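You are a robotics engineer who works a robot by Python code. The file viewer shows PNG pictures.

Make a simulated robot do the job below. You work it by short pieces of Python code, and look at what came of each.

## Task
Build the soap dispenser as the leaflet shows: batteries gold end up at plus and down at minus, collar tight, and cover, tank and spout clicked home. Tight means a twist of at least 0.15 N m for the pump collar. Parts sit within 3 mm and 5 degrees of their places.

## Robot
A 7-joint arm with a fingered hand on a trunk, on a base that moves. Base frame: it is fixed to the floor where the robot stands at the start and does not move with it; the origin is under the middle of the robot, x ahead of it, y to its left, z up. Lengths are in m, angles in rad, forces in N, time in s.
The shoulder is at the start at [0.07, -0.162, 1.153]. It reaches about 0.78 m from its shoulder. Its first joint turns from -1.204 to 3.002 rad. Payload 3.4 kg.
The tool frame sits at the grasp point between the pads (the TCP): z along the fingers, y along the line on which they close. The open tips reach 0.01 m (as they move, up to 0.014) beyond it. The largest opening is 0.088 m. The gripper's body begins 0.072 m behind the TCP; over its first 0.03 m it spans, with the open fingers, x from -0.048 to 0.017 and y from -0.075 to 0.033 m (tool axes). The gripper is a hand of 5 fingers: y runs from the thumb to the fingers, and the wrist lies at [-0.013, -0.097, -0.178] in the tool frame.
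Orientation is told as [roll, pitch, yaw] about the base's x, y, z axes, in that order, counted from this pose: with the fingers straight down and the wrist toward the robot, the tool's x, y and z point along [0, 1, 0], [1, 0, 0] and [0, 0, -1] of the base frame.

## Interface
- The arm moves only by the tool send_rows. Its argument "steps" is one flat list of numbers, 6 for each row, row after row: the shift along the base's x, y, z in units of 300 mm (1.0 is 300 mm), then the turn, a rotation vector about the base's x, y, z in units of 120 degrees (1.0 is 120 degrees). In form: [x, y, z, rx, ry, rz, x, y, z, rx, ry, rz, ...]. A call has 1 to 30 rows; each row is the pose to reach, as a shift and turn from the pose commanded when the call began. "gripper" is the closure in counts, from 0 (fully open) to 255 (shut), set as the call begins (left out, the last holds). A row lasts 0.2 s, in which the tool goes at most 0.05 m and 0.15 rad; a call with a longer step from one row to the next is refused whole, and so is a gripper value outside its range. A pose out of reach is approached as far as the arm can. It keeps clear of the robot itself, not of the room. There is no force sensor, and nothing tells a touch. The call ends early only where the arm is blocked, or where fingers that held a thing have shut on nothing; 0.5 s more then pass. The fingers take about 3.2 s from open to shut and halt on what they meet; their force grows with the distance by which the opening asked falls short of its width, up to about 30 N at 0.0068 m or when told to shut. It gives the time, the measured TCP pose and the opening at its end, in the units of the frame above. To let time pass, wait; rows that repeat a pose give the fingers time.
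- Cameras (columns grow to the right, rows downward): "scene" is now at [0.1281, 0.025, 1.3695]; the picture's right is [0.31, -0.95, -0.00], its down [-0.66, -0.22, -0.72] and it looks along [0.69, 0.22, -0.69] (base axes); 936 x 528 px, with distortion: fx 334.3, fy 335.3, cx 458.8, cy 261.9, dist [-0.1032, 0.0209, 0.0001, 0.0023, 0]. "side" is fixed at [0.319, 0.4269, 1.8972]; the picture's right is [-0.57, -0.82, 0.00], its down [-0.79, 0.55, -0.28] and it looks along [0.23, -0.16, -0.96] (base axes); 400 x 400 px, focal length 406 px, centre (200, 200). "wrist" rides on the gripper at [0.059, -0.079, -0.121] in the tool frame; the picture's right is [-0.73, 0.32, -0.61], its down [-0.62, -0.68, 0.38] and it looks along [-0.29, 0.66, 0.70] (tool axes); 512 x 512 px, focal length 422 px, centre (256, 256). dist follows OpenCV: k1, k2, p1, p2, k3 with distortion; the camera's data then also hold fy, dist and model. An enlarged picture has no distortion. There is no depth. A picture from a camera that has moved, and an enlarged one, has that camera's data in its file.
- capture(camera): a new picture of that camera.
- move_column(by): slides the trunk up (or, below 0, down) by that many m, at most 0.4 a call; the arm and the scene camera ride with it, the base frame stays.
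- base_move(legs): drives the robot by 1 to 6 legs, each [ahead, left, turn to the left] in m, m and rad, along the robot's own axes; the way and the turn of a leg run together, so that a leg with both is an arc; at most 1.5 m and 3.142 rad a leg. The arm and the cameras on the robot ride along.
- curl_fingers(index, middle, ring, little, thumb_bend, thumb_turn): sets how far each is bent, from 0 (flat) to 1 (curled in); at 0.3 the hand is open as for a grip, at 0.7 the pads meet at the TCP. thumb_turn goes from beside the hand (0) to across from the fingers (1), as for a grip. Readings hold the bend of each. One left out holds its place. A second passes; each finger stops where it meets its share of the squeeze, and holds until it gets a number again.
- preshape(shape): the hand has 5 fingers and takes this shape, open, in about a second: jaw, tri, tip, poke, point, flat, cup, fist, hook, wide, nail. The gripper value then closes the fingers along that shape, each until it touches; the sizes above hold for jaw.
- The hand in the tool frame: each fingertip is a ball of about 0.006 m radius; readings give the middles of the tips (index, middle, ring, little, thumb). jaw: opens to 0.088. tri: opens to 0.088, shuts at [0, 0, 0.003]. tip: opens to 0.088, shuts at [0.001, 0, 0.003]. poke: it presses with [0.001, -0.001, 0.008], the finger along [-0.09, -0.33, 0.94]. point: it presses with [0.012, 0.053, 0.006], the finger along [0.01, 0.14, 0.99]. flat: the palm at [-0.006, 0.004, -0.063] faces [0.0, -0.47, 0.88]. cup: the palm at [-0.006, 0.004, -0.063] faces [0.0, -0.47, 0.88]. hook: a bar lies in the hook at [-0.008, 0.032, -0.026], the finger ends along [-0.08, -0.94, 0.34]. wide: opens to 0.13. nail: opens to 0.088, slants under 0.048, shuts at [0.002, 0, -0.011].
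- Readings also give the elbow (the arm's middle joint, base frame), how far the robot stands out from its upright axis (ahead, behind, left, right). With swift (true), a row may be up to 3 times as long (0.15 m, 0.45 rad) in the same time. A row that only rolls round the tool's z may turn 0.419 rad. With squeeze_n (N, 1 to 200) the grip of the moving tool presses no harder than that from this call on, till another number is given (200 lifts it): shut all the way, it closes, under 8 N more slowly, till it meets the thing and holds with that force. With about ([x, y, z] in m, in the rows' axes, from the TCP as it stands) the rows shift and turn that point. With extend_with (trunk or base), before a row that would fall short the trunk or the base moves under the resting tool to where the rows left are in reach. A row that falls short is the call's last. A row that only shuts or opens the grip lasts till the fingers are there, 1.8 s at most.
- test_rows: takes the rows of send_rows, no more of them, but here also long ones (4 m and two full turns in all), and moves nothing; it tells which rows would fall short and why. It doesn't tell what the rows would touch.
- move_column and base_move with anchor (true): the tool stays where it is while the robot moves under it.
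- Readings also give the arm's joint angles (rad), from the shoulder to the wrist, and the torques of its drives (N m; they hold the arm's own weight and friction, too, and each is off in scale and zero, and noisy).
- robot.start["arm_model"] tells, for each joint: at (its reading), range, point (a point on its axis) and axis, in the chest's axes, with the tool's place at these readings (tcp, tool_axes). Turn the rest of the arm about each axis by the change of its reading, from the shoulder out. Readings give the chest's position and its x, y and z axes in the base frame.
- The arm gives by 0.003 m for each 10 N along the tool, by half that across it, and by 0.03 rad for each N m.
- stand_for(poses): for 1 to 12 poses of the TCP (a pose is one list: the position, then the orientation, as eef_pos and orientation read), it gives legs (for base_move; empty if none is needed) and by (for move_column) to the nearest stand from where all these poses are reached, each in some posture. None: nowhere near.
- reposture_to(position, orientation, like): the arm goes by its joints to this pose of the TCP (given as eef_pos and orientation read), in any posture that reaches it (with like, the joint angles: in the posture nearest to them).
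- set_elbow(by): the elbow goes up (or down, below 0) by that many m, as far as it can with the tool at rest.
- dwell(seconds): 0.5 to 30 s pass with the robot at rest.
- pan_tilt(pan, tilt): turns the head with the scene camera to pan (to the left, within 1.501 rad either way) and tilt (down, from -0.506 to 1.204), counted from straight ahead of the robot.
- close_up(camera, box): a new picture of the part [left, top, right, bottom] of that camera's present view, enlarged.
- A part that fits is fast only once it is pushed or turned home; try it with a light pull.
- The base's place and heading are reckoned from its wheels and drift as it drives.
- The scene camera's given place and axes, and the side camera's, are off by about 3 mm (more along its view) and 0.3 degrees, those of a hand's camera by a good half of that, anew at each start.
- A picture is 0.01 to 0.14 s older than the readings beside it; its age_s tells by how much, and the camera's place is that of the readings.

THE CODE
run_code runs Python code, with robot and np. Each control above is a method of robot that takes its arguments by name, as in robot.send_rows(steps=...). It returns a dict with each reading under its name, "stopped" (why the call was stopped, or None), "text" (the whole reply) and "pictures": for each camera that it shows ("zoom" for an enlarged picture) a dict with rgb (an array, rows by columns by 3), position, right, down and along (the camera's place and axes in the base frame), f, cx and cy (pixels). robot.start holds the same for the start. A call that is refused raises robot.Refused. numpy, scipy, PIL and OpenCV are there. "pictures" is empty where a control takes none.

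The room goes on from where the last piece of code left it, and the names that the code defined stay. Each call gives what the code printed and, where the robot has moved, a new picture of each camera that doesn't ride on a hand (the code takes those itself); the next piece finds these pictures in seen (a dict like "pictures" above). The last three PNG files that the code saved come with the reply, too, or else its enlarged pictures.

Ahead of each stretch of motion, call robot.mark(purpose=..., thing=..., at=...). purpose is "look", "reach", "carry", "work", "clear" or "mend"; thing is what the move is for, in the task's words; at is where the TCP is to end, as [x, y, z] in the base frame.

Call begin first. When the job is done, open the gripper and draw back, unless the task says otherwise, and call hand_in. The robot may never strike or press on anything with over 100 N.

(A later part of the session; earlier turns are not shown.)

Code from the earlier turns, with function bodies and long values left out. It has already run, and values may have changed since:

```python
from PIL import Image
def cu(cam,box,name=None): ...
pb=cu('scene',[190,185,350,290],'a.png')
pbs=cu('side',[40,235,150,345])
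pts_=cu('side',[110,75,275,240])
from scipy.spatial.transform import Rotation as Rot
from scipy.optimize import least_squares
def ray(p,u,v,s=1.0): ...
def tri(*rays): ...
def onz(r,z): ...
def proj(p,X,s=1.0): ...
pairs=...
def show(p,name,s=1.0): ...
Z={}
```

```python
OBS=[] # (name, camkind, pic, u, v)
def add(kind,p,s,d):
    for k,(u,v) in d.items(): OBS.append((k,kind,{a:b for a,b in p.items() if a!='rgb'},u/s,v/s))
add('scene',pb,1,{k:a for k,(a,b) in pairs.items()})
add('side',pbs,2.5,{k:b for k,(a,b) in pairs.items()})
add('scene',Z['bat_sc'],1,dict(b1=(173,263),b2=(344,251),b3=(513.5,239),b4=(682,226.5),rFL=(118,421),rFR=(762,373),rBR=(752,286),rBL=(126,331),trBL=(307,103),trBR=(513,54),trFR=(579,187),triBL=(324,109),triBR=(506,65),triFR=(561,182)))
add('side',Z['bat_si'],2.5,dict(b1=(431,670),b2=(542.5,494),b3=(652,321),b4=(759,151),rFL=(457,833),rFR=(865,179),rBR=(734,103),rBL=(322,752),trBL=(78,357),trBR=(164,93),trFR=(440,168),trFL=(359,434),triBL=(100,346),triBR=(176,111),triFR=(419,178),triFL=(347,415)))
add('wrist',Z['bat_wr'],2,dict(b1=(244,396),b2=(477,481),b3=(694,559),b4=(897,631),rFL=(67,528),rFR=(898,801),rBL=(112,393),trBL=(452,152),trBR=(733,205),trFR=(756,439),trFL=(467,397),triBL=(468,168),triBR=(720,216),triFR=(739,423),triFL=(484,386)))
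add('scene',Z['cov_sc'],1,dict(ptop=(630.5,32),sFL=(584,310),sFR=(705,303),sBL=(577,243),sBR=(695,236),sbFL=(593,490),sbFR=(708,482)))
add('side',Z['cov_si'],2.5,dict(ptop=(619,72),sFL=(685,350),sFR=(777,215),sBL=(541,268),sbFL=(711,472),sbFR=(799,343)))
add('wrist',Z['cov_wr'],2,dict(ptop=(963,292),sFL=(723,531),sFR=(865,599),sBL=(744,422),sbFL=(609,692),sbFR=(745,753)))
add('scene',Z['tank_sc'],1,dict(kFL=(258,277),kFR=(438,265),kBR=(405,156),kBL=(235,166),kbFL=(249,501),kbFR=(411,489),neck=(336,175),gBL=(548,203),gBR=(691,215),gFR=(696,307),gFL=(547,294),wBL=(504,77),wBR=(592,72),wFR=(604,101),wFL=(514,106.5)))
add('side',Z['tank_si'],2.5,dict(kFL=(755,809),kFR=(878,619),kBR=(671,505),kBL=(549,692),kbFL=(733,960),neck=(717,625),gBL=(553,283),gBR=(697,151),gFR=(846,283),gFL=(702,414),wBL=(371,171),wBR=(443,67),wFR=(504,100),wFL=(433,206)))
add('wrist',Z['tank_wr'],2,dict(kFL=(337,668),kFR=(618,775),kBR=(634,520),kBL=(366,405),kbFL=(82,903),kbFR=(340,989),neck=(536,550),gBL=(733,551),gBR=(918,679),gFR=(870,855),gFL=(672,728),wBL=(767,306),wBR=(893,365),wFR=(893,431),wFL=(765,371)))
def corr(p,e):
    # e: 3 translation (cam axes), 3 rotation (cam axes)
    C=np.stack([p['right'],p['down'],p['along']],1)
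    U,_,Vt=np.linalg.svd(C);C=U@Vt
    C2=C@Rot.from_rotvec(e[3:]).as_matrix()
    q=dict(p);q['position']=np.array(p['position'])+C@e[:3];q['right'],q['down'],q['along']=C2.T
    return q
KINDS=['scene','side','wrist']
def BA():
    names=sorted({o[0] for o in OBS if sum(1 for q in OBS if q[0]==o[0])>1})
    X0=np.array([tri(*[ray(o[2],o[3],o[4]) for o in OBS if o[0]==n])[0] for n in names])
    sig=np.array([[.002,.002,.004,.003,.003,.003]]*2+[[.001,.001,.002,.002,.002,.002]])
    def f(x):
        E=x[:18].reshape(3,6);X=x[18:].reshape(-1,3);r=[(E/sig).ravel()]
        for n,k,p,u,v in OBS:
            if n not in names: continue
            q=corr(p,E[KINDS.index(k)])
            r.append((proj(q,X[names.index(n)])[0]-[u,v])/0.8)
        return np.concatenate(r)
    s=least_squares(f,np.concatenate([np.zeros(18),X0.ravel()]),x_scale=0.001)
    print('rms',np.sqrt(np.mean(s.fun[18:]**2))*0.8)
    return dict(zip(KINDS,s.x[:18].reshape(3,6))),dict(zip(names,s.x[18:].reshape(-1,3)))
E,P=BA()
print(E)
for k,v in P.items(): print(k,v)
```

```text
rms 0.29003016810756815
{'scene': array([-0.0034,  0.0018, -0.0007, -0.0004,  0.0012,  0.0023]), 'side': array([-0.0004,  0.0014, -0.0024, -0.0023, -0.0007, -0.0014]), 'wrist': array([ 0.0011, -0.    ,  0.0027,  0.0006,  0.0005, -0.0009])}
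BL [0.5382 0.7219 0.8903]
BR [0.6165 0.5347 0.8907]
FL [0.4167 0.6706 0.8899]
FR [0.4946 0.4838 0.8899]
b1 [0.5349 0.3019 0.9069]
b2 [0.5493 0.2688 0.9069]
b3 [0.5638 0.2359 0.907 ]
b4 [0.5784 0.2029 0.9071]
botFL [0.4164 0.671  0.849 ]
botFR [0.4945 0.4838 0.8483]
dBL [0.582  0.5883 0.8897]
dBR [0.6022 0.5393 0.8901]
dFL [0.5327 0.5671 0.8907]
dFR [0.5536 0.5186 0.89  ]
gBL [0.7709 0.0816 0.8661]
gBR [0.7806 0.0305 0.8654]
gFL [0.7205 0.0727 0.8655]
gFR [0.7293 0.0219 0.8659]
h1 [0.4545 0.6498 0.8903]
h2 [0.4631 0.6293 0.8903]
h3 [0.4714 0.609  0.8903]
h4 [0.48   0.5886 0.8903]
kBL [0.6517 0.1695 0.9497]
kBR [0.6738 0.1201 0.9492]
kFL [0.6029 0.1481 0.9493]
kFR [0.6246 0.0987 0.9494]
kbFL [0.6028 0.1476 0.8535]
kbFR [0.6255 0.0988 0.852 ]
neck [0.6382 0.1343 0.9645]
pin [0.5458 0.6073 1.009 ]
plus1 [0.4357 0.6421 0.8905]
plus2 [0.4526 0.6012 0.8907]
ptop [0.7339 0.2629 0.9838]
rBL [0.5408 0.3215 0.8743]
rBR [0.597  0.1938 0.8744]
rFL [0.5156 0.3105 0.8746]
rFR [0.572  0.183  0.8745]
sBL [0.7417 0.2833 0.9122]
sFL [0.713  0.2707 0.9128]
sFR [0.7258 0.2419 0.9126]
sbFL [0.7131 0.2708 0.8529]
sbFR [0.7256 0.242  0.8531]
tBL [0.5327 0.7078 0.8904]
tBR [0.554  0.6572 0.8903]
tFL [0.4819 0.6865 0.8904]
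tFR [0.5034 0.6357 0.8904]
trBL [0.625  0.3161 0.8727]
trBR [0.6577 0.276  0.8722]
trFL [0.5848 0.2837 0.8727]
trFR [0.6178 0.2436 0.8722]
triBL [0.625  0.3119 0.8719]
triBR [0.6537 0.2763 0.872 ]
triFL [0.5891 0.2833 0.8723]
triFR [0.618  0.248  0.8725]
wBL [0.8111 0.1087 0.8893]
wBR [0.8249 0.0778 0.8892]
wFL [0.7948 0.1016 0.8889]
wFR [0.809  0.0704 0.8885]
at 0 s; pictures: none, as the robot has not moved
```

```python
AM=robot.start['arm_model']
q0=np.array(AM['at']);QR=np.array(AM['range']);PT=np.array(AM['point']);AX=np.array(AM['axis']);AX/=np.linalg.norm(AX,axis=1)[:,None]
R0=np.array([[0,1,0],[1,0,0],[0,0,-1.]]).T
def ori2R(o): return Rot.from_euler('xyz',o).as_matrix()@R0
def R2ori(R): return Rot.from_matrix(R@R0.T).as_euler('xyz')
def rodr(a,t):
    K=np.array([[0,-a[2],a[1]],[a[2],0,-a[0]],[-a[1],a[0],0]]);return np.eye(3)+np.sin(t)*K+(1-np.cos(t))*K@K
TA=np.array(AM['tool_axes']).T
def FK(q):
    R=np.eye(3);t=np.zeros(3);pts=[];axs=[]
    for i in range(7):
        pts.append(R@PT[i]+t);axs.append(R@AX[i])
        Ri=rodr(AX[i],q[i]-q0[i]);ti=PT[i]-Ri@PT[i]
        t=R@ti+t;R=R@Ri
    return R@np.array(AM['tcp'])+t,R@TA,np.array(pts),np.array(axs)
p,R,pts,axs=FK(np.zeros(7));print(p,R,pts,axs,sep='\n')
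# table edge
sc0=robot.start['pictures']['scene'];si0=robot.start['pictures']['side']
a=onz(ray(corr(pts_,E['side']),700,1195,3),0.849);b=onz(ray(corr(pts_,E['side']),1198,388,3),0.849);print(a,b)
el=(a-b)/np.linalg.norm(a-b);eb=np.array([el[1],-el[0],0]);print(el,eb,np.arctan2(eb[1],eb[0]),a@eb)
for k in ['b1','b4','h1','h4','pin','neck','ptop','gBR','wBR','tBL']: print(k,P[k]@eb,P[k]@el)
th=0.395
poses=[[*P['b1'],0,0,th],[*P['b4'],0,0,th],[*P['h1'],0,0,th],[0.518,0.672,0.97,0,0,th+1.5],[0.518,0.672,0.97,0,0,th-0.5],[0.518,0.672,1.1,0,0,th],[0.75,0.05,0.86,0,0,0.18],[0.78,0.14,0.88,0,0,th],[0.7,0.35,0.87,0,0,0.65]]
print(robot.stand_for(poses=[[float(x) for x in p] for p in poses]))
```

```text
[ 0.0402 -0.1489 -0.7703]
[[-0.0001  0.7985 -0.602 ]
 [ 1.     -0.0002 -0.0003]
 [-0.0004 -0.602  -0.7985]]
[[ 0.07   -0.0947  0.    ]
 [ 0.07   -0.1612 -0.    ]
 [ 0.07   -0.1613 -0.0927]
 [ 0.0986 -0.1614 -0.309 ]
 [ 0.07   -0.1615 -0.3925]
 [ 0.07   -0.1615 -0.5701]
 [ 0.0699 -0.1615 -0.6251]]
[[ 0.     -1.      0.0004]
 [-1.     -0.     -0.    ]
 [-0.0001 -0.0005 -1.    ]
 [-0.     -1.      0.0005]
 [-0.0002 -0.0004 -1.    ]
 [ 0.     -1.      0.0004]
 [-0.0002 -0.0004 -1.    ]]
[0.4674 0.3042 0.849 ] [ 0.6161 -0.0378  0.849 ]
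[-0.3987  0.9171  0.    ] [0.9171 0.3987 0.    ] 0.4100838839480534 0.5499092272477905
b1 0.6108876389153565 0.0636338987156307
b4 0.611341986648978 -0.04450602175798645
h1 0.67588221795821 0.41474355426640747
h4 0.6748949312662916 0.34840722369729576
pin 0.7426553682471163 0.33940170068986797
neck 0.6388319651309928 -0.13128230128993507
ptop 0.7778983275119219 -0.05154182901064161
gBR 0.7280453150736984 -0.2832198535720475
wBR 0.7875128053677202 -0.25750318178672427
tBL 0.7706996766057161 0.43679415181201264
{'stopped': None, 'text': 'legs: [[0.15, 0.3, 0.0], [0.0, 0.0, 0.524]]\nby: 0.1', 'legs': [[0.15, 0.3, 0.0], [0.0, 0.0, 0.524]], 'by': 0.1, 'pictures': {}}
at 0 s; pictures: scene, side
```

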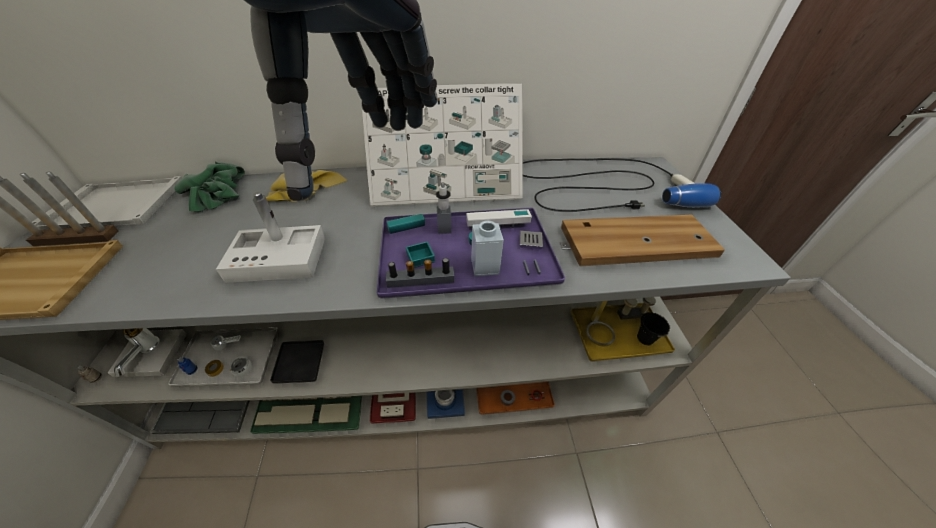

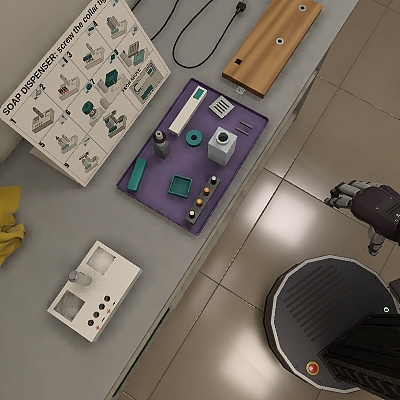

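```python
def Rz(t): return rodr(np.array([0,0,1.]),t)
def IK(p,R,q,it=80,center=0.0):
    q=q.copy()
    for i in range(it):
        pp,RR,pts,axs=FK(q)
        e=np.concatenate([p-pp,0.3*Rot.from_matrix(R@RR.T).as_rotvec()])
        J=np.vstack([np.cross(axs,pp-pts).T,0.3*axs.T])
        Ji=J.T@np.linalg.inv(J@J.T+1e-4*np.eye(6))
        dq=Ji@e
        if center and i<it-6:
            g=np.exp(-(q-QR[:,0])/0.15)-np.exp(-(QR[:,1]-q)/0.15)
            n=np.linalg.svd(J)[2][-1]
            dq+=n*np.clip(center*(n@g),-.1,.1)
        m=np.abs(dq).max()
        if m>0.3:dq*=0.3/m
        q=np.clip(q+dq,QR[:,0],QR[:,1])
        if not center and np.linalg.norm(e)<1e-4:break
    return q,np.linalg.norm(e),np.minimum(q-QR[:,0],QR[:,1]-q).min()
def tochest(p,R,st):
    d,l,h,z=st;c=eb*d+el*l+[0,0,z]
    return Rz(-h)@(np.array(p)-c),Rz(-h)@R
T={'b1':(P['b1'],th),'b4':(P['b4'],th),'h1':(P['h1'],th),'cov':([0.7,0.35,0.87],0.65),'pumpup':([.734,.263,1.06],th),'pumpin':([.518,.672,1.10],th),'grate':([.75,.05,.86],.18),'spout':([.78,.14,.88],th),
'c+90':([.518,.672,.97],th+1.57),'c+60':([.518,.672,.97],th+1.05),'c+120':([.518,.672,.97],th+2.1),'c0':([.518,.672,.97],th),'c-30':([.518,.672,.97],th-.52)}
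qs=np.array([1.2,0.5,-1.0,1.2,2.2,-1.0,1.0])
for st in [(0.25,0.25,0.41,1.25),(0.25,0.33,0.41,1.25),(0.25,0.25,0.41,1.15),(0.25,0.25,0.7,1.25),(0.25,0.33,0.6,1.2)]:
    print(st)
    for k,(p,y) in T.items():
        pc,Rc=tochest(p,ori2R([0,0,y]),st)
        q,e,m=IK(pc,Rc,qs,60,0.5)
        print('  ',k,q.round(2),round(e,4),round(m,2),FK(q)[2][3].round(2))
```

```text
(0.25, 0.25, 0.41, 1.25)
   b1 [ 1.15  1.16 -1.9   2.42  0.21 -1.24  1.64] 0.0 0.09 [ 0.2  -0.43 -0.07]
   b4 [ 0.8   1.51 -1.5   2.28  0.31 -0.81  1.36] 0.0 0.23 [ 0.11 -0.47 -0.03]
   h1 [ 1.52 -0.26 -2.19  1.56  0.87 -1.26  2.17] 0.0 0.14 [ 0.36 -0.06 -0.03]
   cov [ 1.    0.93 -1.47  1.65  0.73 -0.72  0.8 ] 0.0 0.69 [ 0.25 -0.39 -0.11]
   pumpup [ 1.67  1.22 -1.74  1.84  1.14 -0.99  0.79] 0.0 0.42 [ 0.2  -0.44  0.01]
   pumpin [ 2.09 -0.17 -2.07  1.54  1.45 -1.1   1.79] 0.0 0.23 [ 0.34 -0.08  0.14]
   grate [ 0.77  1.33 -1.35  1.3   1.23 -0.36  0.44] 0.0 1.05 [ 0.14 -0.45 -0.07]
   spout [ 0.9   1.18 -1.31  1.28  1.31 -0.51  0.2 ] 0.0 0.9 [ 0.19 -0.44 -0.08]
   c+90 [ 1.38  0.09 -1.63  1.23  1.73 -0.85 -0.54] 0.0 0.49 [ 0.37 -0.16 -0.06]
   c+60 [ 1.41  0.14 -1.71  1.48  1.14 -0.8   0.47] 0.0 0.54 [ 0.38 -0.18 -0.05]
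   c+120 [ 1.46 -0.11 -1.82  0.78  2.32 -1.14 -1.41] 0.0 0.27 [ 0.37 -0.1  -0.04]
   c0 [ 1.71 -0.19 -2.11  1.48  1.07 -1.15  1.93] 0.0 0.21 [ 0.37 -0.08  0.03]
   c-30 [ 1.74 -0.39 -2.2   1.22  1.4  -1.33  2.21] 0.0 0.01 [ 0.35 -0.02  0.03]
(0.25, 0.33, 0.41, 1.25)
   b1 [ 0.83  1.44 -1.53  2.33  0.28 -0.93  1.41] 0.0 0.18 [ 0.12 -0.46 -0.05]
   b4 [ 0.81  1.64 -1.52  2.08  0.47 -0.5   1.16] 0.0 0.43 [ 0.08 -0.47 -0.  ]
   h1 [ 1.61 -0.07 -2.29  1.83  0.76 -1.23  2.31] 0.0 0.19 [ 0.38 -0.12 -0.01]
   cov [ 0.93  1.05 -1.37  1.53  0.98 -0.6   0.45] 0.0 0.82 [ 0.22 -0.42 -0.1 ]
   pumpup [ 1.51  1.32 -1.53  1.66  1.29 -0.95  0.44] 0.0 0.46 [ 0.18 -0.45 -0.01]
   pumpin [ 2.16  0.05 -2.15  1.81  1.36 -1.04  1.85] 0.0 0.38 [ 0.34 -0.15  0.16]
   grate [ 0.7   1.2  -1.12  0.8   1.95 -0.49 -0.49] 0.0 0.77 [ 0.17 -0.44 -0.1 ]
   spout [ 0.86  1.11 -1.14  0.86  1.78 -0.6  -0.48] 0.0 0.81 [ 0.2  -0.43 -0.1 ]
   c+90 [ 1.38  0.33 -1.63  1.43  1.76 -0.85 -0.59] 0.0 0.56 [ 0.37 -0.24 -0.06]
   c+60 [ 1.39  0.39 -1.67  1.67  1.15 -0.8   0.38] 0.0 0.61 [ 0.36 -0.25 -0.06]
   c+120 [ 1.51  0.15 -1.86  1.08  2.33 -1.09 -1.43] 0.0 0.33 [ 0.38 -0.18 -0.03]
   c0 [ 1.79  0.02 -2.19  1.75  0.97 -1.1   2.03] 0.0 0.31 [ 0.38 -0.14  0.05]
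   c-30 [ 1.85 -0.19 -2.29  1.56  1.35 -1.23  2.36] 0.0 0.18 [ 0.36 -0.08  0.06]
(0.25, 0.25, 0.41, 1.15)
   b1 [ 1.81  1.21 -2.21  2.51  0.58 -1.28  1.64] 0.0526 0.0 [ 0.2  -0.44  0.02]
   b4 [ 1.06  1.66 -1.39  2.45  0.76 -0.95  1.09] 0.0 0.06 [ 0.07 -0.47  0.  ]
   h1 [ 1.87 -0.26 -2.13  1.73  1.14 -1.2   2.18] 0.0 0.14 [ 0.35 -0.06  0.07]
   cov [ 1.31  1.03 -1.59  1.84  0.93 -0.87  0.79] 0.0 0.54 [ 0.25 -0.41 -0.05]
   pumpup [ 2.18  1.16 -2.05  1.8   1.42 -1.08  0.7 ] 0.0 0.34 [ 0.2  -0.43  0.07]
   pumpin [ 2.33 -0.17 -2.05  1.44  1.76 -1.11  1.54] 0.0 0.23 [ 0.3  -0.08  0.2 ]
   grate [ 1.    1.5  -1.35  1.51  1.3  -0.6   0.4 ] 0.0 0.81 [ 0.12 -0.47 -0.02]
   spout [ 1.15  1.32 -1.35  1.47  1.34 -0.73  0.24] 0.0 0.68 [ 0.17 -0.45 -0.04]
   c+90 [ 1.64  0.11 -1.68  1.3   1.94 -0.89 -0.48] 0.0 0.51 [ 0.38 -0.17  0.02]
   c+60 [ 1.69  0.15 -1.74  1.55  1.41 -0.83  0.47] 0.0 0.55 [ 0.38 -0.18  0.03]
   c+120 [ 1.68 -0.07 -1.82  0.89  2.44 -1.21 -1.31] 0.0 0.2 [ 0.38 -0.11  0.03]
   c0 [ 2.01 -0.18 -2.08  1.54  1.36 -1.11  1.84] 0.0 0.22 [ 0.35 -0.08  0.11]
   c-30 [ 2.05 -0.38 -2.17  1.29  1.67 -1.31  2.11] 0.0 0.02 [ 0.32 -0.02  0.11]
(0.25, 0.25, 0.7, 1.25)
   b1 [ 0.75  1.52 -1.68  2.51  0.03 -1.18  1.81] 0.0049 0.0 [ 0.1  -0.47 -0.03]
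   b4 [ 0.91  1.85 -1.87  2.33 -0.04 -0.67  1.77] 0.0 0.19 [ 0.02 -0.47  0.03]
   h1 [ 1.64 -0.02 -2.34  1.79  0.89 -1.24  2.44] 0.0 0.17 [ 0.38 -0.13  0.  ]
   cov [ 0.81  1.32 -1.4   1.8   0.59 -0.61  1.05] 0.0 0.71 [ 0.15 -0.45 -0.07]
   pumpup [ 1.2   1.68 -1.28  1.97  1.15 -0.97  0.75] 0.0 0.44 [ 0.07 -0.47  0.01]
   pumpin [ 2.18  0.12 -2.24  1.8   1.42 -1.1   1.97] 0.0 0.31 [ 0.33 -0.18  0.16]
   grate [ 0.78  1.63 -1.77  1.33  1.5  -0.    0.49] 0.0003 0.8 [ 0.07 -0.47 -0.01]
   spout [ 0.72  1.56 -1.46  1.37  1.58 -0.2   0.19] 0.0 1.01 [ 0.09 -0.47 -0.02]
   c+90 [ 1.34  0.52 -1.57  1.54  1.56 -0.83 -0.32] 0.0 0.59 [ 0.34 -0.29 -0.07]
   c+60 [ 1.41  0.54 -1.71  1.75  1.   -0.84  0.68] 0.0 0.58 [ 0.35 -0.3  -0.05]
   c+120 [ 1.47  0.38 -1.78  1.23  2.19 -0.99 -1.2 ] 0.0 0.42 [ 0.36 -0.25 -0.03]
   c0 [ 1.82  0.11 -2.27  1.74  1.06 -1.15  2.16] 0.0 0.26 [ 0.37 -0.17  0.06]
   c-30 [ 1.86 -0.1  -2.36  1.52  1.46 -1.25  2.44] 0.0 0.16 [ 0.37 -0.11  0.07]
(0.25, 0.33, 0.6, 1.2)
   b1 [ 0.92  1.79 -1.61  2.49  0.32 -0.86  1.48] 0.0 0.02 [ 0.04 -0.47  0.02]
   b4 [ 1.05  1.99 -1.73  2.19  0.64 -0.43  1.04] 0.0 0.32 [-0.02 -0.45  0.05]
   h1 [ 1.81  0.09 -2.36  2.07  0.85 -1.23  2.46] 0.0 0.18 [ 0.38 -0.17  0.06]
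   cov [ 0.91  1.39 -1.35  1.73  1.03 -0.58  0.55] 0.0 0.78 [ 0.14 -0.46 -0.05]
   pumpup [ 1.37  1.6  -1.25  1.73  1.37 -1.08  0.37] 0.0 0.33 [ 0.09 -0.47  0.01]
   pumpin [ 2.32  0.27 -2.22  1.93  1.47 -1.08  1.82] 0.0 0.33 [ 0.3  -0.22  0.2 ]
   grate [ 0.81  1.56 -1.56  1.01  2.5  -0.37 -0.68] 0.0 0.36 [ 0.09 -0.47 -0.02]
   spout [ 0.8   1.48 -1.28  1.08  2.05 -0.51 -0.46] 0.0 0.81 [ 0.12 -0.47 -0.03]
   c+90 [ 1.49  0.63 -1.63  1.66  1.75 -0.87 -0.44] 0.0 0.55 [ 0.34 -0.32 -0.02]
   c+60 [ 1.53  0.66 -1.7   1.88  1.19 -0.85  0.51] 0.0 0.56 [ 0.33 -0.33 -0.01]
   c+120 [ 1.63  0.48 -1.86  1.37  2.31 -1.05 -1.27] 0.0 0.37 [ 0.36 -0.28  0.01]
   c0 [ 1.98  0.24 -2.26  1.95  1.06 -1.12  2.09] 0.0 0.29 [ 0.36 -0.21  0.1 ]
   c-30 [ 2.05  0.01 -2.36  1.78  1.45 -1.21  2.43] 0.0 0.2 [ 0.35 -0.14  0.12]
at 0 s; pictures: none, as the robot has not moved
```

```python
for st in [(0.21,0.31,0.41,1.25),(0.20,0.30,0.45,1.22),(0.22,0.32,0.45,1.25)]:
    print(st)
    for k,(p,y) in T.items():
        pc,Rc=tochest(p,ori2R([0,0,y]),st)
        q,e,m=IK(pc,Rc,qs,60,0.5)
        print('  ',k,q.round(2),round(e,4),round(m,2),FK(q)[2][3].round(2))
import inspect
print([a for a in dir(robot) if not a.startswith('_')])
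p=cu('scene',[435,90,525,135],'a.png')
```

```text
(0.21, 0.31, 0.41, 1.25)
   b1 [ 0.96  1.3  -1.57  2.24  0.37 -0.98  1.37] 0.0 0.27 [ 0.16 -0.45 -0.06]
   b4 [ 0.82  1.52 -1.43  2.03  0.58 -0.6   1.08] 0.0 0.49 [ 0.11 -0.47 -0.03]
   h1 [ 1.55 -0.07 -2.21  1.64  0.8  -1.17  2.11] 0.0 0.24 [ 0.38 -0.12 -0.02]
   cov [ 1.01  0.92 -1.41  1.37  1.05 -0.61  0.38] 0.0 0.8 [ 0.25 -0.39 -0.11]
   pumpup [ 1.58  1.17 -1.63  1.52  1.31 -0.93  0.46] 0.0 0.49 [ 0.22 -0.43 -0.  ]
   pumpin [ 2.07 -0.01 -2.12  1.58  1.4  -1.04  1.68] 0.0 0.37 [ 0.35 -0.13  0.13]
   grate [ 0.81  1.09 -1.13  0.7   1.82 -0.54 -0.41] 0.0 0.67 [ 0.2  -0.42 -0.11]
   spout [ 0.96  0.96 -1.15  0.68  1.74 -0.65 -0.5 ] 0.0 0.65 [ 0.24 -0.4  -0.11]
   c+90 [ 1.39  0.19 -1.64  1.13  1.9  -0.9  -0.78] 0.0 0.52 [ 0.37 -0.19 -0.06]
   c+60 [ 1.38  0.27 -1.64  1.43  1.29 -0.79  0.2 ] 0.0 0.63 [ 0.37 -0.22 -0.06]
   c+120 [ 1.47 -0.08 -1.89  0.59  2.44 -1.28 -1.62] 0.0 0.13 [ 0.37 -0.11 -0.04]
   c0 [ 1.71 -0.02 -2.13  1.51  1.02 -1.08  1.83] 0.0 0.34 [ 0.38 -0.13  0.03]
   c-30 [ 1.76 -0.23 -2.25  1.3   1.36 -1.24  2.17] 0.0 0.17 [ 0.36 -0.07  0.04]
(0.2, 0.3, 0.45, 1.22)
   b1 [ 1.09  1.35 -1.62  2.3   0.47 -1.04  1.36] 0.0 0.21 [ 0.15 -0.46 -0.05]
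   b4 [ 0.91  1.58 -1.44  2.09  0.67 -0.66  1.04] 0.0 0.42 [ 0.09 -0.47 -0.01]
   h1 [ 1.65 -0.05 -2.21  1.66  0.89 -1.15  2.11] 0.0 0.26 [ 0.38 -0.12  0.01]
   cov [ 1.08  0.97 -1.42  1.43  1.06 -0.66  0.43] 0.0 0.75 [ 0.25 -0.4  -0.09]
   pumpup [ 1.72  1.19 -1.72  1.52  1.35 -0.97  0.46] 0.0 0.44 [ 0.21 -0.44  0.02]
   pumpin [ 2.13  0.01 -2.12  1.52  1.5  -1.05  1.6 ] 0.0 0.37 [ 0.34 -0.14  0.15]
   grate [ 0.85  1.21 -1.21  0.87  1.75 -0.53 -0.23] 0.0 0.83 [ 0.18 -0.44 -0.08]
   spout [ 1.    1.06 -1.21  0.83  1.68 -0.66 -0.34] 0.0 0.76 [ 0.22 -0.42 -0.09]
   c+90 [ 1.47  0.21 -1.66  1.13  1.96 -0.92 -0.77] 0.0 0.5 [ 0.38 -0.2  -0.03]
   c+60 [ 1.46  0.29 -1.66  1.43  1.36 -0.8   0.21] 0.0 0.61 [ 0.37 -0.22 -0.04]
   c+120 [ 1.52 -0.06 -1.9   0.57  2.48 -1.32 -1.59] 0.0 0.09 [ 0.38 -0.12 -0.02]
   c0 [ 1.79  0.   -2.13  1.51  1.12 -1.07  1.8 ] 0.0 0.35 [ 0.38 -0.14  0.05]
   c-30 [ 1.84 -0.21 -2.26  1.29  1.45 -1.24  2.12] 0.0 0.18 [ 0.36 -0.07  0.06]
(0.22, 0.32, 0.45, 1.25)
   b1 [ 0.88  1.4  -1.54  2.28  0.33 -0.94  1.4 ] 0.0 0.24 [ 0.13 -0.46 -0.05]
   b4 [ 0.81  1.61 -1.49  2.04  0.52 -0.53  1.15] 0.0 0.47 [ 0.08 -0.47 -0.01]
   h1 [ 1.58 -0.02 -2.26  1.73  0.78 -1.19  2.2 ] 0.0 0.22 [ 0.38 -0.13 -0.02]
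   cov [ 0.96  1.01 -1.38  1.43  1.04 -0.59  0.4 ] 0.0 0.82 [ 0.23 -0.41 -0.1 ]
   pumpup [ 1.53  1.28 -1.56  1.57  1.3  -0.94  0.43] 0.0 0.47 [ 0.19 -0.45 -0.  ]
   pumpin [ 2.11  0.07 -2.15  1.69  1.37 -1.04  1.75] 0.0 0.37 [ 0.34 -0.16  0.14]
   grate [ 0.74  1.15 -1.11  0.71  1.94 -0.52 -0.5 ] 0.0 0.67 [ 0.18 -0.43 -0.1 ]
   spout [ 0.89  1.05 -1.13  0.73  1.8  -0.63 -0.52] 0.0 0.69 [ 0.22 -0.42 -0.1 ]
   c+90 [ 1.39  0.31 -1.63  1.28  1.84 -0.88 -0.71] 0.0 0.54 [ 0.37 -0.23 -0.06]
   c+60 [ 1.38  0.37 -1.65  1.54  1.23 -0.79  0.27] 0.0 0.62 [ 0.36 -0.25 -0.06]
   c+120 [ 1.49  0.09 -1.88  0.85  2.4  -1.18 -1.53] 0.0 0.24 [ 0.38 -0.16 -0.03]
   c0 [ 1.75  0.05 -2.17  1.63  1.   -1.08  1.92] 0.0 0.33 [ 0.38 -0.15  0.04]
   c-30 [ 1.81 -0.17 -2.29  1.43  1.36 -1.23  2.26] 0.0 0.19 [ 0.37 -0.09  0.05]
['Refused', 'start']
at 0 s; pictures: a.png
```

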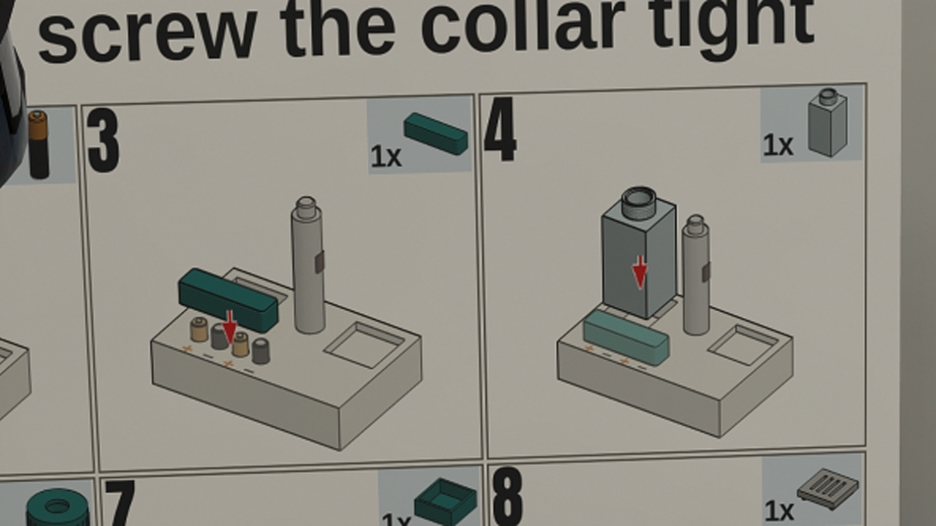

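```python
h=0.43;tg=(eb*0.215+el*0.315)[:2]
V=np.array([[np.sin(h)/h,-(1-np.cos(h))/h],[(1-np.cos(h))/h,np.sin(h)/h]])
leg=np.linalg.solve(V,tg);print(tg,leg)
at=Rz(h)@np.array([0.296,0.155,1.38])+[*tg,0]
robot.mark(purpose='reach',thing='batteries',at=[float(x) for x in at])
r=robot.base_move(legs=[[float(leg[0]),float(leg[1]),h]]);print(r['text'])
r=robot.move_column(by=0.10);print(r['stopped'])
r=robot.pan_tilt(pan=-0.35,tilt=0.92);print(r['text'])
```

```text
[0.0716 0.3746] [0.151  0.3534]
time: 2.8
eef_pos: [0.2731, 0.6489, 1.2798]
orientation: [-0.001, 0.001, 0.441]
gripper_width: 0.0878
shape: jaw
bend: [0.3, 0.3, 0.3, 0.3, 0.3, 0.97]
fingertips: [[0.0056, 0.0491, 0.002], [-0.0099, 0.0496, 0.0029], [-0.0234, 0.05, 0.0002], [-0.0364, 0.0477, -0.0159], [0.0002, -0.0491, 0.0012]]
joint angles: [2.897, -0.061, -1.749, 1.543, 2.265, -1.41, 1.484]
joint torques: [4.07, 5.26, 0.72, -3.63, -0.54, 0.04, -0.01]
elbow: [0.257, 0.3403, 1.4505]
trunk travel left (down, up): [-0.639, 0.301]
robot x, y, heading: [0.073, 0.3795, 0.443]
stands out: [0.36, 0.261, 0.261, 0.261]
chest position: [0.0724, 0.3811, 1.1527]
chest axes: [[0.9051, 0.4253, -0.0002], [-0.4253, 0.9051, -0.0001], [0.0001, 0.0001, 1.0]]
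head pan, tilt: [0.316, 0.766]
None
time: 6.0
eef_pos: [0.2744, 0.6477, 1.3799]
orientation: [-0.001, 0.001, 0.441]
gripper_width: 0.0878
shape: jaw
bend: [0.3, 0.3, 0.3, 0.3, 0.3, 0.97]
fingertips: [[0.0056, 0.0491, 0.002], [-0.0099, 0.0496, 0.0029], [-0.0234, 0.05, 0.0002], [-0.0364, 0.0477, -0.0159], [0.0002, -0.0491, 0.0012]]
joint angles: [2.897, -0.059, -1.749, 1.543, 2.267, -1.41, 1.484]
joint torques: [4.1, 5.46, 0.86, -3.64, -0.54, 0.08, -0.01]
elbow: [0.2576, 0.3425, 1.55]
trunk travel left (down, up): [-0.739, 0.201]
robot x, y, heading: [0.073, 0.3796, 0.443]
stands out: [0.359, 0.261, 0.261, 0.261]
chest position: [0.0729, 0.3804, 1.2526]
chest axes: [[0.905, 0.4253, 0.0], [-0.4253, 0.905, 0.0004], [0.0002, -0.0004, 1.0]]
head pan, tilt: [-0.351, 0.92]
at 6 s; pictures: scene, side
```

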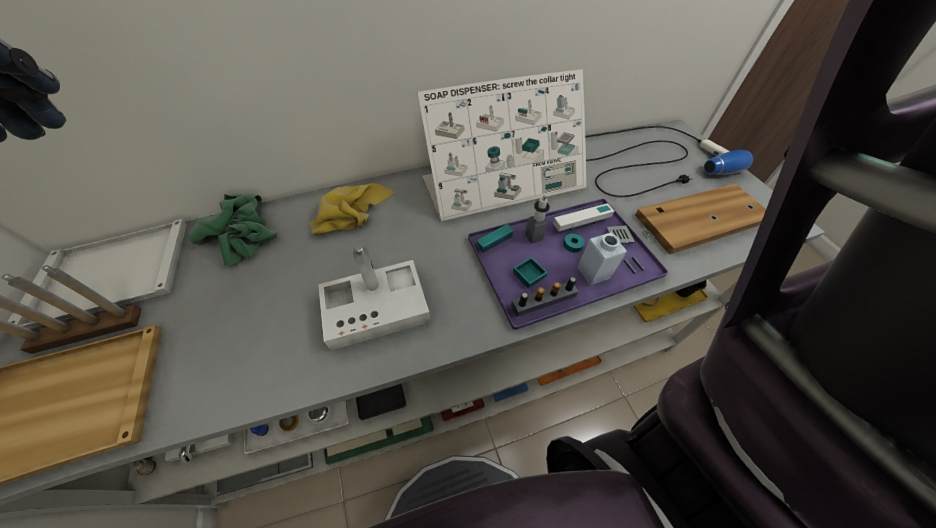

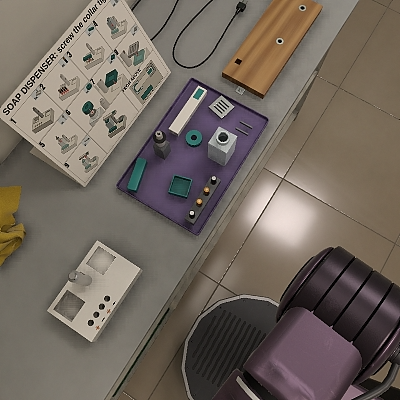

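```python
Z['base2']=cu('scene',[290,240,460,355],'a.png')
Z['tray2']=cu('scene',[462,218,612,330],'b.png')
Z['tank2']=cu('scene',[515,190,675,290],'c.png')
print({k:v for k,v in Z['base2'].items() if k!='rgb'})
print({k:v for k,v in seen['side'].items() if k!='rgb'})
for n in ['FL','FR','BR','BL','pin']: print(n,proj(corr(Z['base2'],E['scene']),P[n]))
```

```text
{'position': array([0.1925, 0.4085, 1.4573]), 'right': array([ 0.0879, -0.9961, -0.0004]), 'down': array([-0.792 , -0.0696, -0.6066]), 'along': array([ 0.6042,  0.0536, -0.795 ]), 'f': 1478.6, 'cx': 853.4, 'cy': 99.4, 'age_s': 0.049}
{'position': array([0.319 , 0.4269, 1.8972]), 'right': array([-0.5742, -0.8187,  0.    ]), 'down': array([-0.7865,  0.5516, -0.2777]), 'along': array([ 0.2273, -0.1594, -0.9607]), 'f': 406.4, 'cx': 200.0, 'cy': 200.0, 'age_s': 0.026}
FL [[267.5667 460.8341]]
FR [[748.1562 325.6797]]
BR [[675.8743  93.6404]]
BL [[244.1316 201.8437]]
pin [[435.42    40.0842]]
at 6 s; pictures: a.png, b.png, c.png
```

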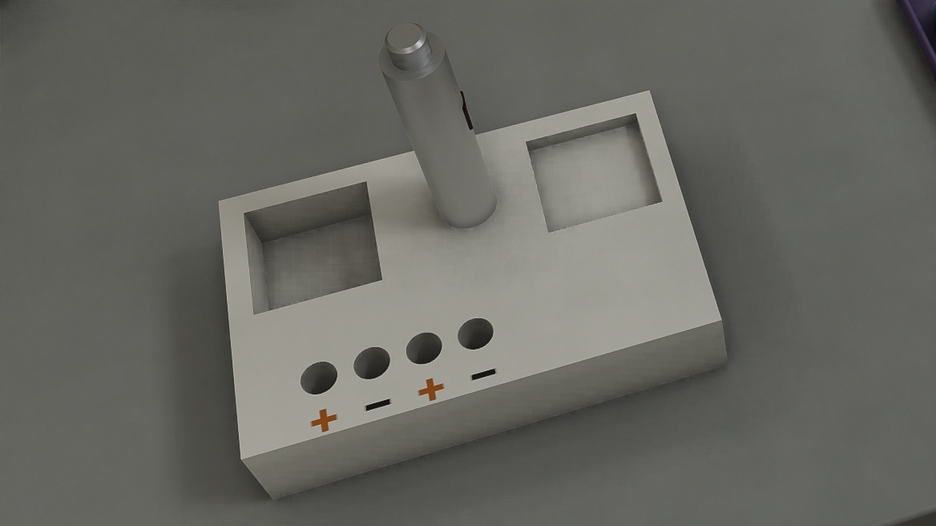

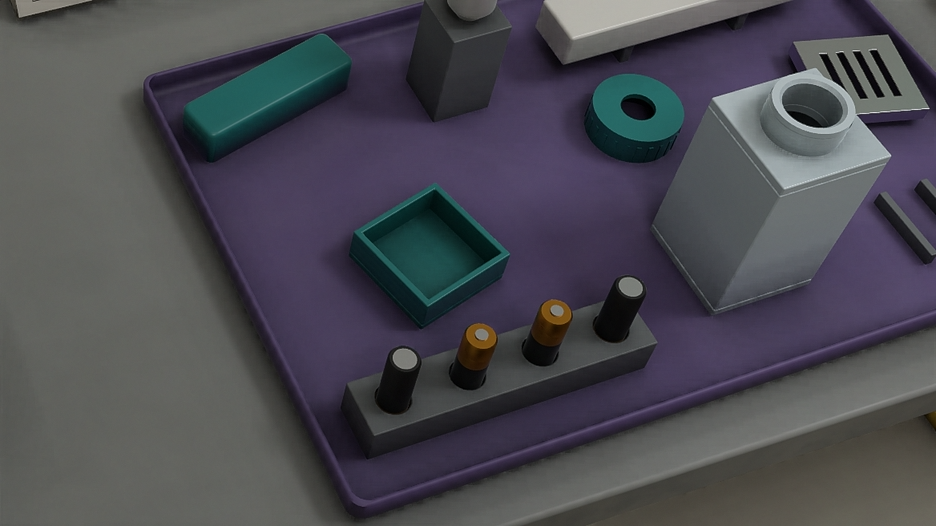

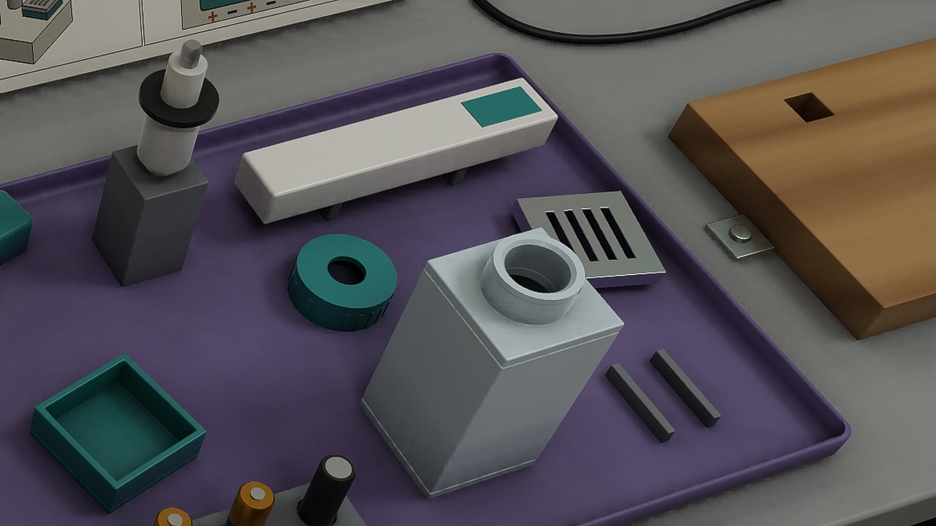

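```python
OB=[(n,k,p,u,v,'old') for n,k,p,u,v in OBS]
def add2(kind,p,s,d,fr='new'):
    for k,(u,v) in d.items(): OB.append((k,kind,{a:b for a,b in p.items() if a!='rgb'},u/s,v/s,'old' if kind=='side' else fr))
add2('scene',Z['base2'],1,dict(FL=(241,459.5),FR=(721.5,320),BR=(650,90.5),BL=(218.5,201),tFL=(254,315),tFR=(382.5,280),tBR=(367,181.5),tBL=(244,213.5),dFL=(549,233),dFR=(662.5,202),dBR=(636,113),dBL=(526,141.5),h1=(319,378),h2=(372,363),h3=(424,348.5),h4=(475.5,334),plus1=(324,420),plus2=(431,389.5),pin=(405.5,36.5),botFL=(274,499.5),botFR=(727,364),tbBL=(262,242),dbBR=(638,124)))
add2('scene',pb,1,dict(tbBL=(361,285)),'old')
add2('scene',Z['tray2'],1,dict(b1=(404.5,359),b2=(481.5,335),b3=(557,311),b4=(631,288),rFL=(373,435),rFR=(657.5,342),rBL=(347,383),trBL=(353.5,232.5),trBR=(436.5,182.5),trFR=(510,254),trFL=(427,310),kFL=(783,190.5),kFR=(890.5,155),kBL=(711,98),kBR=(815.5,68.5),neck=(812,104),kbFL=(716,314),sbFL=(433,121),sbFR=(489,106),sFL=(455,41)))
add2('scene',Z['tank2'],1,dict(ptop=(192.5,45),sFL=(145,199),sFR=(207.5,181),sBL=(112,153),wBL=(460.5,102),wBR=(520.5,86.5),wFR=(543,110.5),wFL=(482,127.5),gBL=(517,198.5),gBR=(621,191),gFR=(666.5,272),col=(346.5,270),kFL=(505,362),kFR=(624,324)))
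add2('side',Z['tank_si'],2.5,dict(col=(385.5,630)))
def planar(p,t):
    R=Rz(t[2]);c=np.array([0.073,0.38,0]);q=dict(p)
    q['position']=R@(np.array(p['position'])-c)+c+[t[0],t[1],0]
    for k in ['right','down','along']: q[k]=R@np.array(p[k])
    return q
def BA2():
    from collections import Counter
    pid=lambda o:(o[1],tuple(np.round(o[2]['position'],4)),tuple(np.round(o[2]['along'],4)))
    cnt=Counter(n for n,_ in {(o[0],pid(o)) for o in OB})
    names=sorted(n for n in cnt if cnt[n]>1);ob=[o for o in OB if o[0] in names]
    pids=sorted({pid(o) for o in ob});NP=len(pids)
    X0=np.array([tri(*[ray(o[2],o[3],o[4]) for o in ob if o[0]==n])[0] for n in names])
    sig=np.array([[.002,.002,.004,.003,.003,.003]]*2+[[.0012,.0012,.002,.002,.002,.002]])
    ps=np.array([[.0005]*3+[.0012]*3 if p[0]=='wrist' else [.0007]*3+[.001]*3 for p in pids])
    G=[]
    for j,pi in enumerate(pids):
        oo=[o for o in ob if pid(o)==pi];p=dict(oo[0][2]);p.update(f=1,fy=1,cx=0,cy=0,dist=None)
        G.append((p,KINDS.index(pi[0]),oo[0][5],[names.index(o[0]) for o in oo],np.array([[(o[3]-o[2]['cx'])/o[2]['f'],(o[4]-o[2]['cy'])/o[2]['f']] for o in oo]),np.array([[o[2]['f']] for o in oo])))
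    n0=21+6*NP
    def f(x):
        E=x[:18].reshape(3,6);t=x[18:21];N=x[21:n0].reshape(-1,6);X=x[n0:].reshape(-1,3)
        r=[(E/sig).ravel(),t/0.02,(N/ps).ravel()]
        for j,(p,k,fr,idx,uv,ff) in enumerate(G):
            q=corr(p,E[k]+N[j])
            if fr=='old':q=planar(q,t)
            r.append(((proj(q,X[idx])-uv)*ff/0.6).ravel())
        return np.concatenate(r)
    s=least_squares(f,np.concatenate([np.zeros(n0),X0.ravel()]),x_scale=0.001)
    print('rms',np.sqrt(np.mean(s.fun[n0:]**2))*0.6,'max',np.abs(s.fun[n0:]).max()*.6)
    global NZ;NZ=dict(zip(pids,s.x[21:n0].reshape(-1,6)))
    return dict(zip(KINDS,s.x[:18].reshape(3,6))),s.x[18:21],dict(zip(names,s.x[n0:].reshape(-1,3)))
E,TP,P=BA2()
def cam(p,kind,fr='new'):
    q=corr(p,E[kind]+NZ.get((kind,tuple(np.round(p['position'],4)),tuple(np.round(p['along'],4))),0))
    return planar(q,TP) if (fr=='old' or kind=='side') else q
print(E,TP)
def frame():
    u=(P['FR']-P['FL']+P['BR']-P['BL']);u[2]=0;u/=np.linalg.norm(u);v=np.array([-u[1],u[0],0]);return u,v
U,Vv=frame();print(np.arctan2(Vv[1],Vv[0]))
for k,v in P.items(): print(k,v,np.array([(v-P['FL'])@U,(v-P['FL'])@Vv])*1000)
```

```text
rms 0.4048972530641086 max 2.2560775075083366
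{'scene': array([-0.003 ,  0.0011, -0.0013, -0.0011,  0.0016,  0.0018]), 'side': array([-0.0005,  0.0017, -0.0012, -0.0013,  0.0006, -0.0017]), 'wrist': array([ 0.0015,  0.0002,  0.0023,  0.0003,  0.0008, -0.0013])} [0.0026 0.0081 0.011 ]
0.4061894668785259
BL [0.5363 0.7326 0.8917] [ -0.0994 131.3866]
BR [0.6162 0.5468 0.8921] [202.1752 131.4341]
FL [0.4156 0.6806 0.8909] [0. 0.]
FR [0.4954 0.4949 0.8913] [202.0774  -0.0474]
b1 [0.5375 0.3139 0.9083] [384.9952 -32.8973]
b2 [0.5523 0.2811 0.9084] [420.9726 -32.3084]
b3 [0.5671 0.2483 0.9085] [456.9053 -31.6622]
b4 [0.5819 0.2156 0.9087] [492.8477 -30.9597]
botFL [0.4151 0.68   0.8507] [ 0.3255 -0.7056]
botFR [0.4955 0.4952 0.8495] [201.8369   0.1866]
col [0.7199 0.1851 0.8715] [575.3593  83.7175]
dBL [0.5815 0.6    0.8912] [139.5725 120.4903]
dBR [0.602  0.5512 0.8918] [192.5094 120.1175]
dFL [0.5323 0.5783 0.892 ] [140.019   66.8152]
dFR [0.5537 0.5303 0.8913] [192.6067  67.4653]
gBL [0.7758 0.0967 0.8676] [678.654  100.2052]
gBR [0.7859 0.0458 0.867 ] [729.395   89.3212]
gFL [0.7254 0.0873 0.8672] [667.4006  50.1249]
gFR [0.7348 0.0366 0.8675] [717.6775  38.7747]
h1 [0.4535 0.6599 0.8916] [33.9616 26.6259]
h2 [0.4623 0.6396 0.8916] [56.0577 26.6756]
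h3 [0.4708 0.6194 0.8916] [77.9869 26.544 ]
h4 [0.4796 0.5992 0.8916] [100.0341  26.6451]
kBL [0.6559 0.1832 0.9509] [551.7993  24.2298]
kBR [0.6783 0.1342 0.9505] [605.7598  25.4391]
kFL [0.607  0.1613 0.9507] [552.6722 -29.3415]
kFR [0.6296 0.1122 0.9507] [606.6837 -27.968 ]
kbFL [0.6062 0.1604 0.8566] [553.144  -30.4221]
kbFR [0.6302 0.1123 0.8537] [606.8478 -27.4092]
neck [0.6427 0.1479 0.9657] [579.0186  -1.8695]
pin [0.5452 0.6187 1.0102] [108.0547  94.5661]
plus1 [0.4349 0.652  0.8918] [33.8802  6.3625]
plus2 [0.4521 0.6114 0.8921] [77.962   6.2004]
ptop [0.7366 0.2772 0.9851] [497.351  135.4965]
rBL [0.5433 0.3335 0.8758] [369.2716 -19.8139]
rBR [0.6008 0.2067 0.876 ] [508.4258 -17.1326]
rFL [0.5185 0.3224 0.8759] [369.6326 -47.0485]
rFR [0.576  0.1957 0.8761] [508.773  -44.2435]
sBL [0.7443 0.2978 0.9135] [481.5205 150.6308]
sFL [0.7157 0.2847 0.9143] [482.1956 119.2616]
sFR [0.729  0.2563 0.9139] [513.5823 120.2257]
sbFL [0.7158 0.2849 0.8545] [482.1218 119.3959]
sbFR [0.7283 0.2561 0.855 ] [513.5159 119.5089]
tBL [0.5309 0.7187 0.8916] [ 10.5128 120.923 ]
tBR [0.5526 0.6681 0.8918] [ 65.5846 120.9473]
tFL [0.4805 0.697  0.8916] [10.5701 66.0363]
tFR [0.5024 0.6464 0.8916] [65.6732 66.2043]
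tbBL [0.5301 0.7182 0.8674] [ 10.6691 120.0464]
trBL [0.6274 0.3291 0.874 ] [406.5734  55.6735]
trBR [0.6603 0.2893 0.874 ] [456.063   70.1735]
trFL [0.5878 0.2963 0.873 ] [420.9901   6.3477]
trFR [0.621  0.2567 0.8737] [470.5472  21.2062]
triBL [0.6273 0.3248 0.8735] [410.4386  53.9259]
triBR [0.6564 0.2896 0.8735] [454.2913  66.7056]
triFL [0.5919 0.2959 0.8737] [423.0447   9.9512]
triFR [0.6211 0.261  0.8741] [466.6031  22.9467]
wBL [0.8156 0.1242 0.8907] [669.0909 147.612 ]
wBR [0.8294 0.0935 0.8907] [702.7857 148.1867]
wFL [0.7992 0.1169 0.8904] [669.3729 129.6926]
wFR [0.8135 0.0859 0.8904] [703.467  130.5137]
at 6 s; pictures: none, as the robot has not moved
```

```python
from scipy.interpolate import CubicSpline, PchipInterpolator
CP=np.array([0.2738,0.6483,1.3799]);CR=ori2R([-0.001,0.001,0.441]);LOG=[];LAST=r
YAW=0.4062
def rows_of(poses):
    out=[]
    for p,R in poses:
        out+=list((np.array(p)-CP)/0.3)+list(Rot.from_matrix(R@CR.T).as_rotvec()/np.radians(120))
    return [float(x) for x in out]
def path(wps,R1=None,v=0.04,w=0.12,rad=0.04,nmin=2,rspan=(0,1),ramp=3):
    # polyline with rounded corners, eased speed; v: m per row, w: rad per row
    pts=[CP]+[np.array(x,float) for x in wps];R1=CR if R1 is None else R1
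    D=[pts[0]]
    for i in range(1,len(pts)-1):
        a,b,c=pts[i-1],pts[i],pts[i+1];la,lc=np.linalg.norm(b-a),np.linalg.norm(c-b)
        rr=rad[i-1] if np.ndim(rad) else rad
        A=b+(a-b)/la*min(rr,la*(0.95 if i==1 else .5));C=b+(c-b)/lc*min(rr,lc*(0.95 if i==len(pts)-2 else .5))
        for t in np.linspace(0,1,15): D.append((1-t)**2*A+2*t*(1-t)*b+t*t*C)
    D.append(pts[-1]);D=np.array(D);S=np.concatenate([[0],np.cumsum(np.linalg.norm(np.diff(D,axis=0),axis=1)+1e-9)])
    rv=Rot.from_matrix(R1@CR.T).as_rotvec()
    n=nmin
    while True:
        k=np.arange(n);sp=np.minimum(1,np.minimum((k+0.7)/ramp,(n-k-0.3)/ramp));sp/=sp.sum()
        if sp.max()*S[-1]<=v and sp.max()*np.linalg.norm(rv)/(rspan[1]-rspan[0])<=w:break
        n+=1
    out=[]
    for s in np.cumsum(sp):
        t=np.clip((s-rspan[0])/(rspan[1]-rspan[0]),0,1)
        out.append((np.array([np.interp(s*S[-1],S,D[:,j]) for j in range(3)]),Rot.from_rotvec(rv*t).as_matrix()@CR))
    return out
def send(poses,quiet=False,**kw):
    global CP,CR,LAST
    for i in range(0,len(poses),30):
        ch=poses[i:i+30]
        r=robot.send_rows(steps=rows_of(ch),**kw);LAST=r
        CP,CR=np.array(ch[-1][0]),ch[-1][1]
        dp=np.array(r['eef_pos'])-CP;dr=Rot.from_matrix(ori2R(r['orientation'])@CR.T).as_rotvec()
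        LOG.append((CP.copy(),CR.copy(),{k:v for k,v in r.items() if k!='pictures'}))
        if not quiet: print('t',r['time'],'cmd',CP,'err mm',(dp*1000).round(1),'rot',dr.round(3),'w',r['gripper_width'],'tq',r['joint torques'])
        if r['stopped']:
            print('STOPPED',r['text']);raise RuntimeError('stopped')
    return r
def go(wps,R1=None,g={},**kw): return send(path(wps,R1,**kw),**g)
def hold(n=1,**kw): return send([(CP,CR)]*n,**kw)
def mark(pur,thing,at): robot.mark(purpose=pur,thing=thing,at=[float(x) for x in at])
def G(w): return int(round(255*(1-w/0.088)))
UP=np.array([0,0,1.])
Rb=ori2R([0,0,YAW])
tgt=P['b2']+UP*0.035+Rb[:,0]*0.002
ps=path([tgt+UP*0.10,tgt],Rb,v=0.048,rad=0.09)
print(len(ps),robot.test_rows(steps=rows_of(ps))['text'])
```

```text
17 would fall short: row 8, 9, 10, 11, 12, 13, 14, 15, 16, 17 (row 8: joint 4 at its end (1 is at the shoulder); short by 0.012 m and 0.0 rad; another posture of the arm reaches the last pose; with extend_with the robot looks for a place from which the rows are in reach)
fingertips at the last pose, as now bent (base frame): [[0.595, 0.306, 0.941], [0.601, 0.294, 0.94], [0.607, 0.281, 0.943], [0.61, 0.268, 0.959], [0.506, 0.263, 0.942]]
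at 6 s; pictures: scene, side
```

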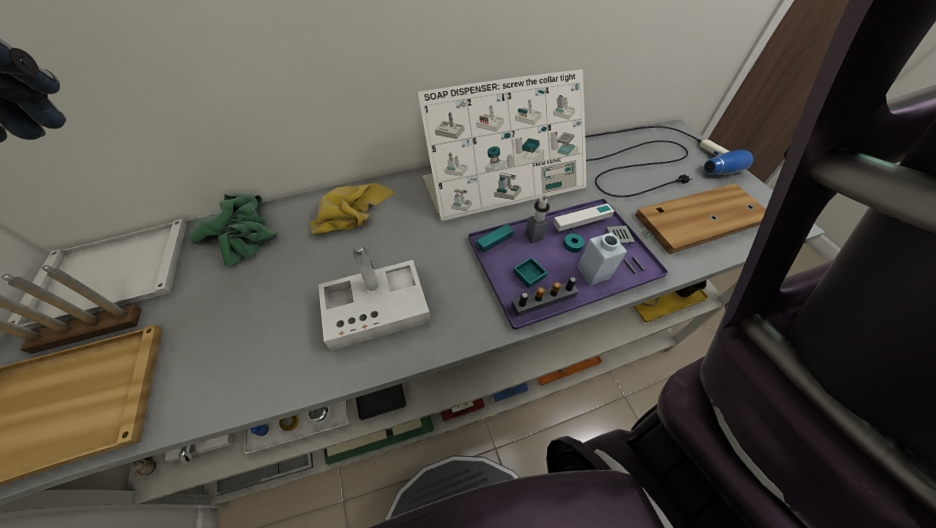

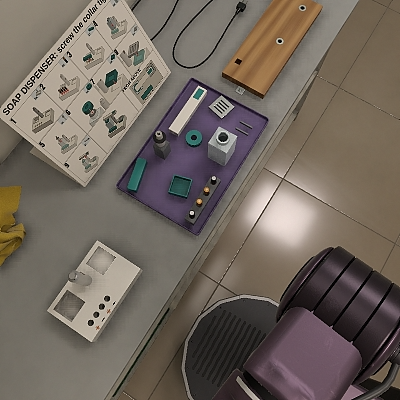

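```python
def TB(d,l,z): return eb*d+el*l+UP*z
for via in [TB(0.72,0.36,1.22),TB(0.76,0.33,1.18)]:
    ps=path([via,tgt+UP*0.08+eb*0.02,tgt],Rb,v=0.048,rad=[0.2,0.08])
    print(len(ps),robot.test_rows(steps=rows_of(ps))['text'])
```

```text
18 every row is in reach
fingertips at the last pose, as now bent (base frame): [[0.595, 0.306, 0.941], [0.601, 0.294, 0.94], [0.607, 0.281, 0.943], [0.61, 0.268, 0.959], [0.506, 0.263, 0.942]]
18 every row is in reach
fingertips at the last pose, as now bent (base frame): [[0.595, 0.306, 0.941], [0.601, 0.294, 0.94], [0.607, 0.281, 0.943], [0.61, 0.268, 0.959], [0.506, 0.263, 0.942]]
at 6 s; pictures: scene, side
```

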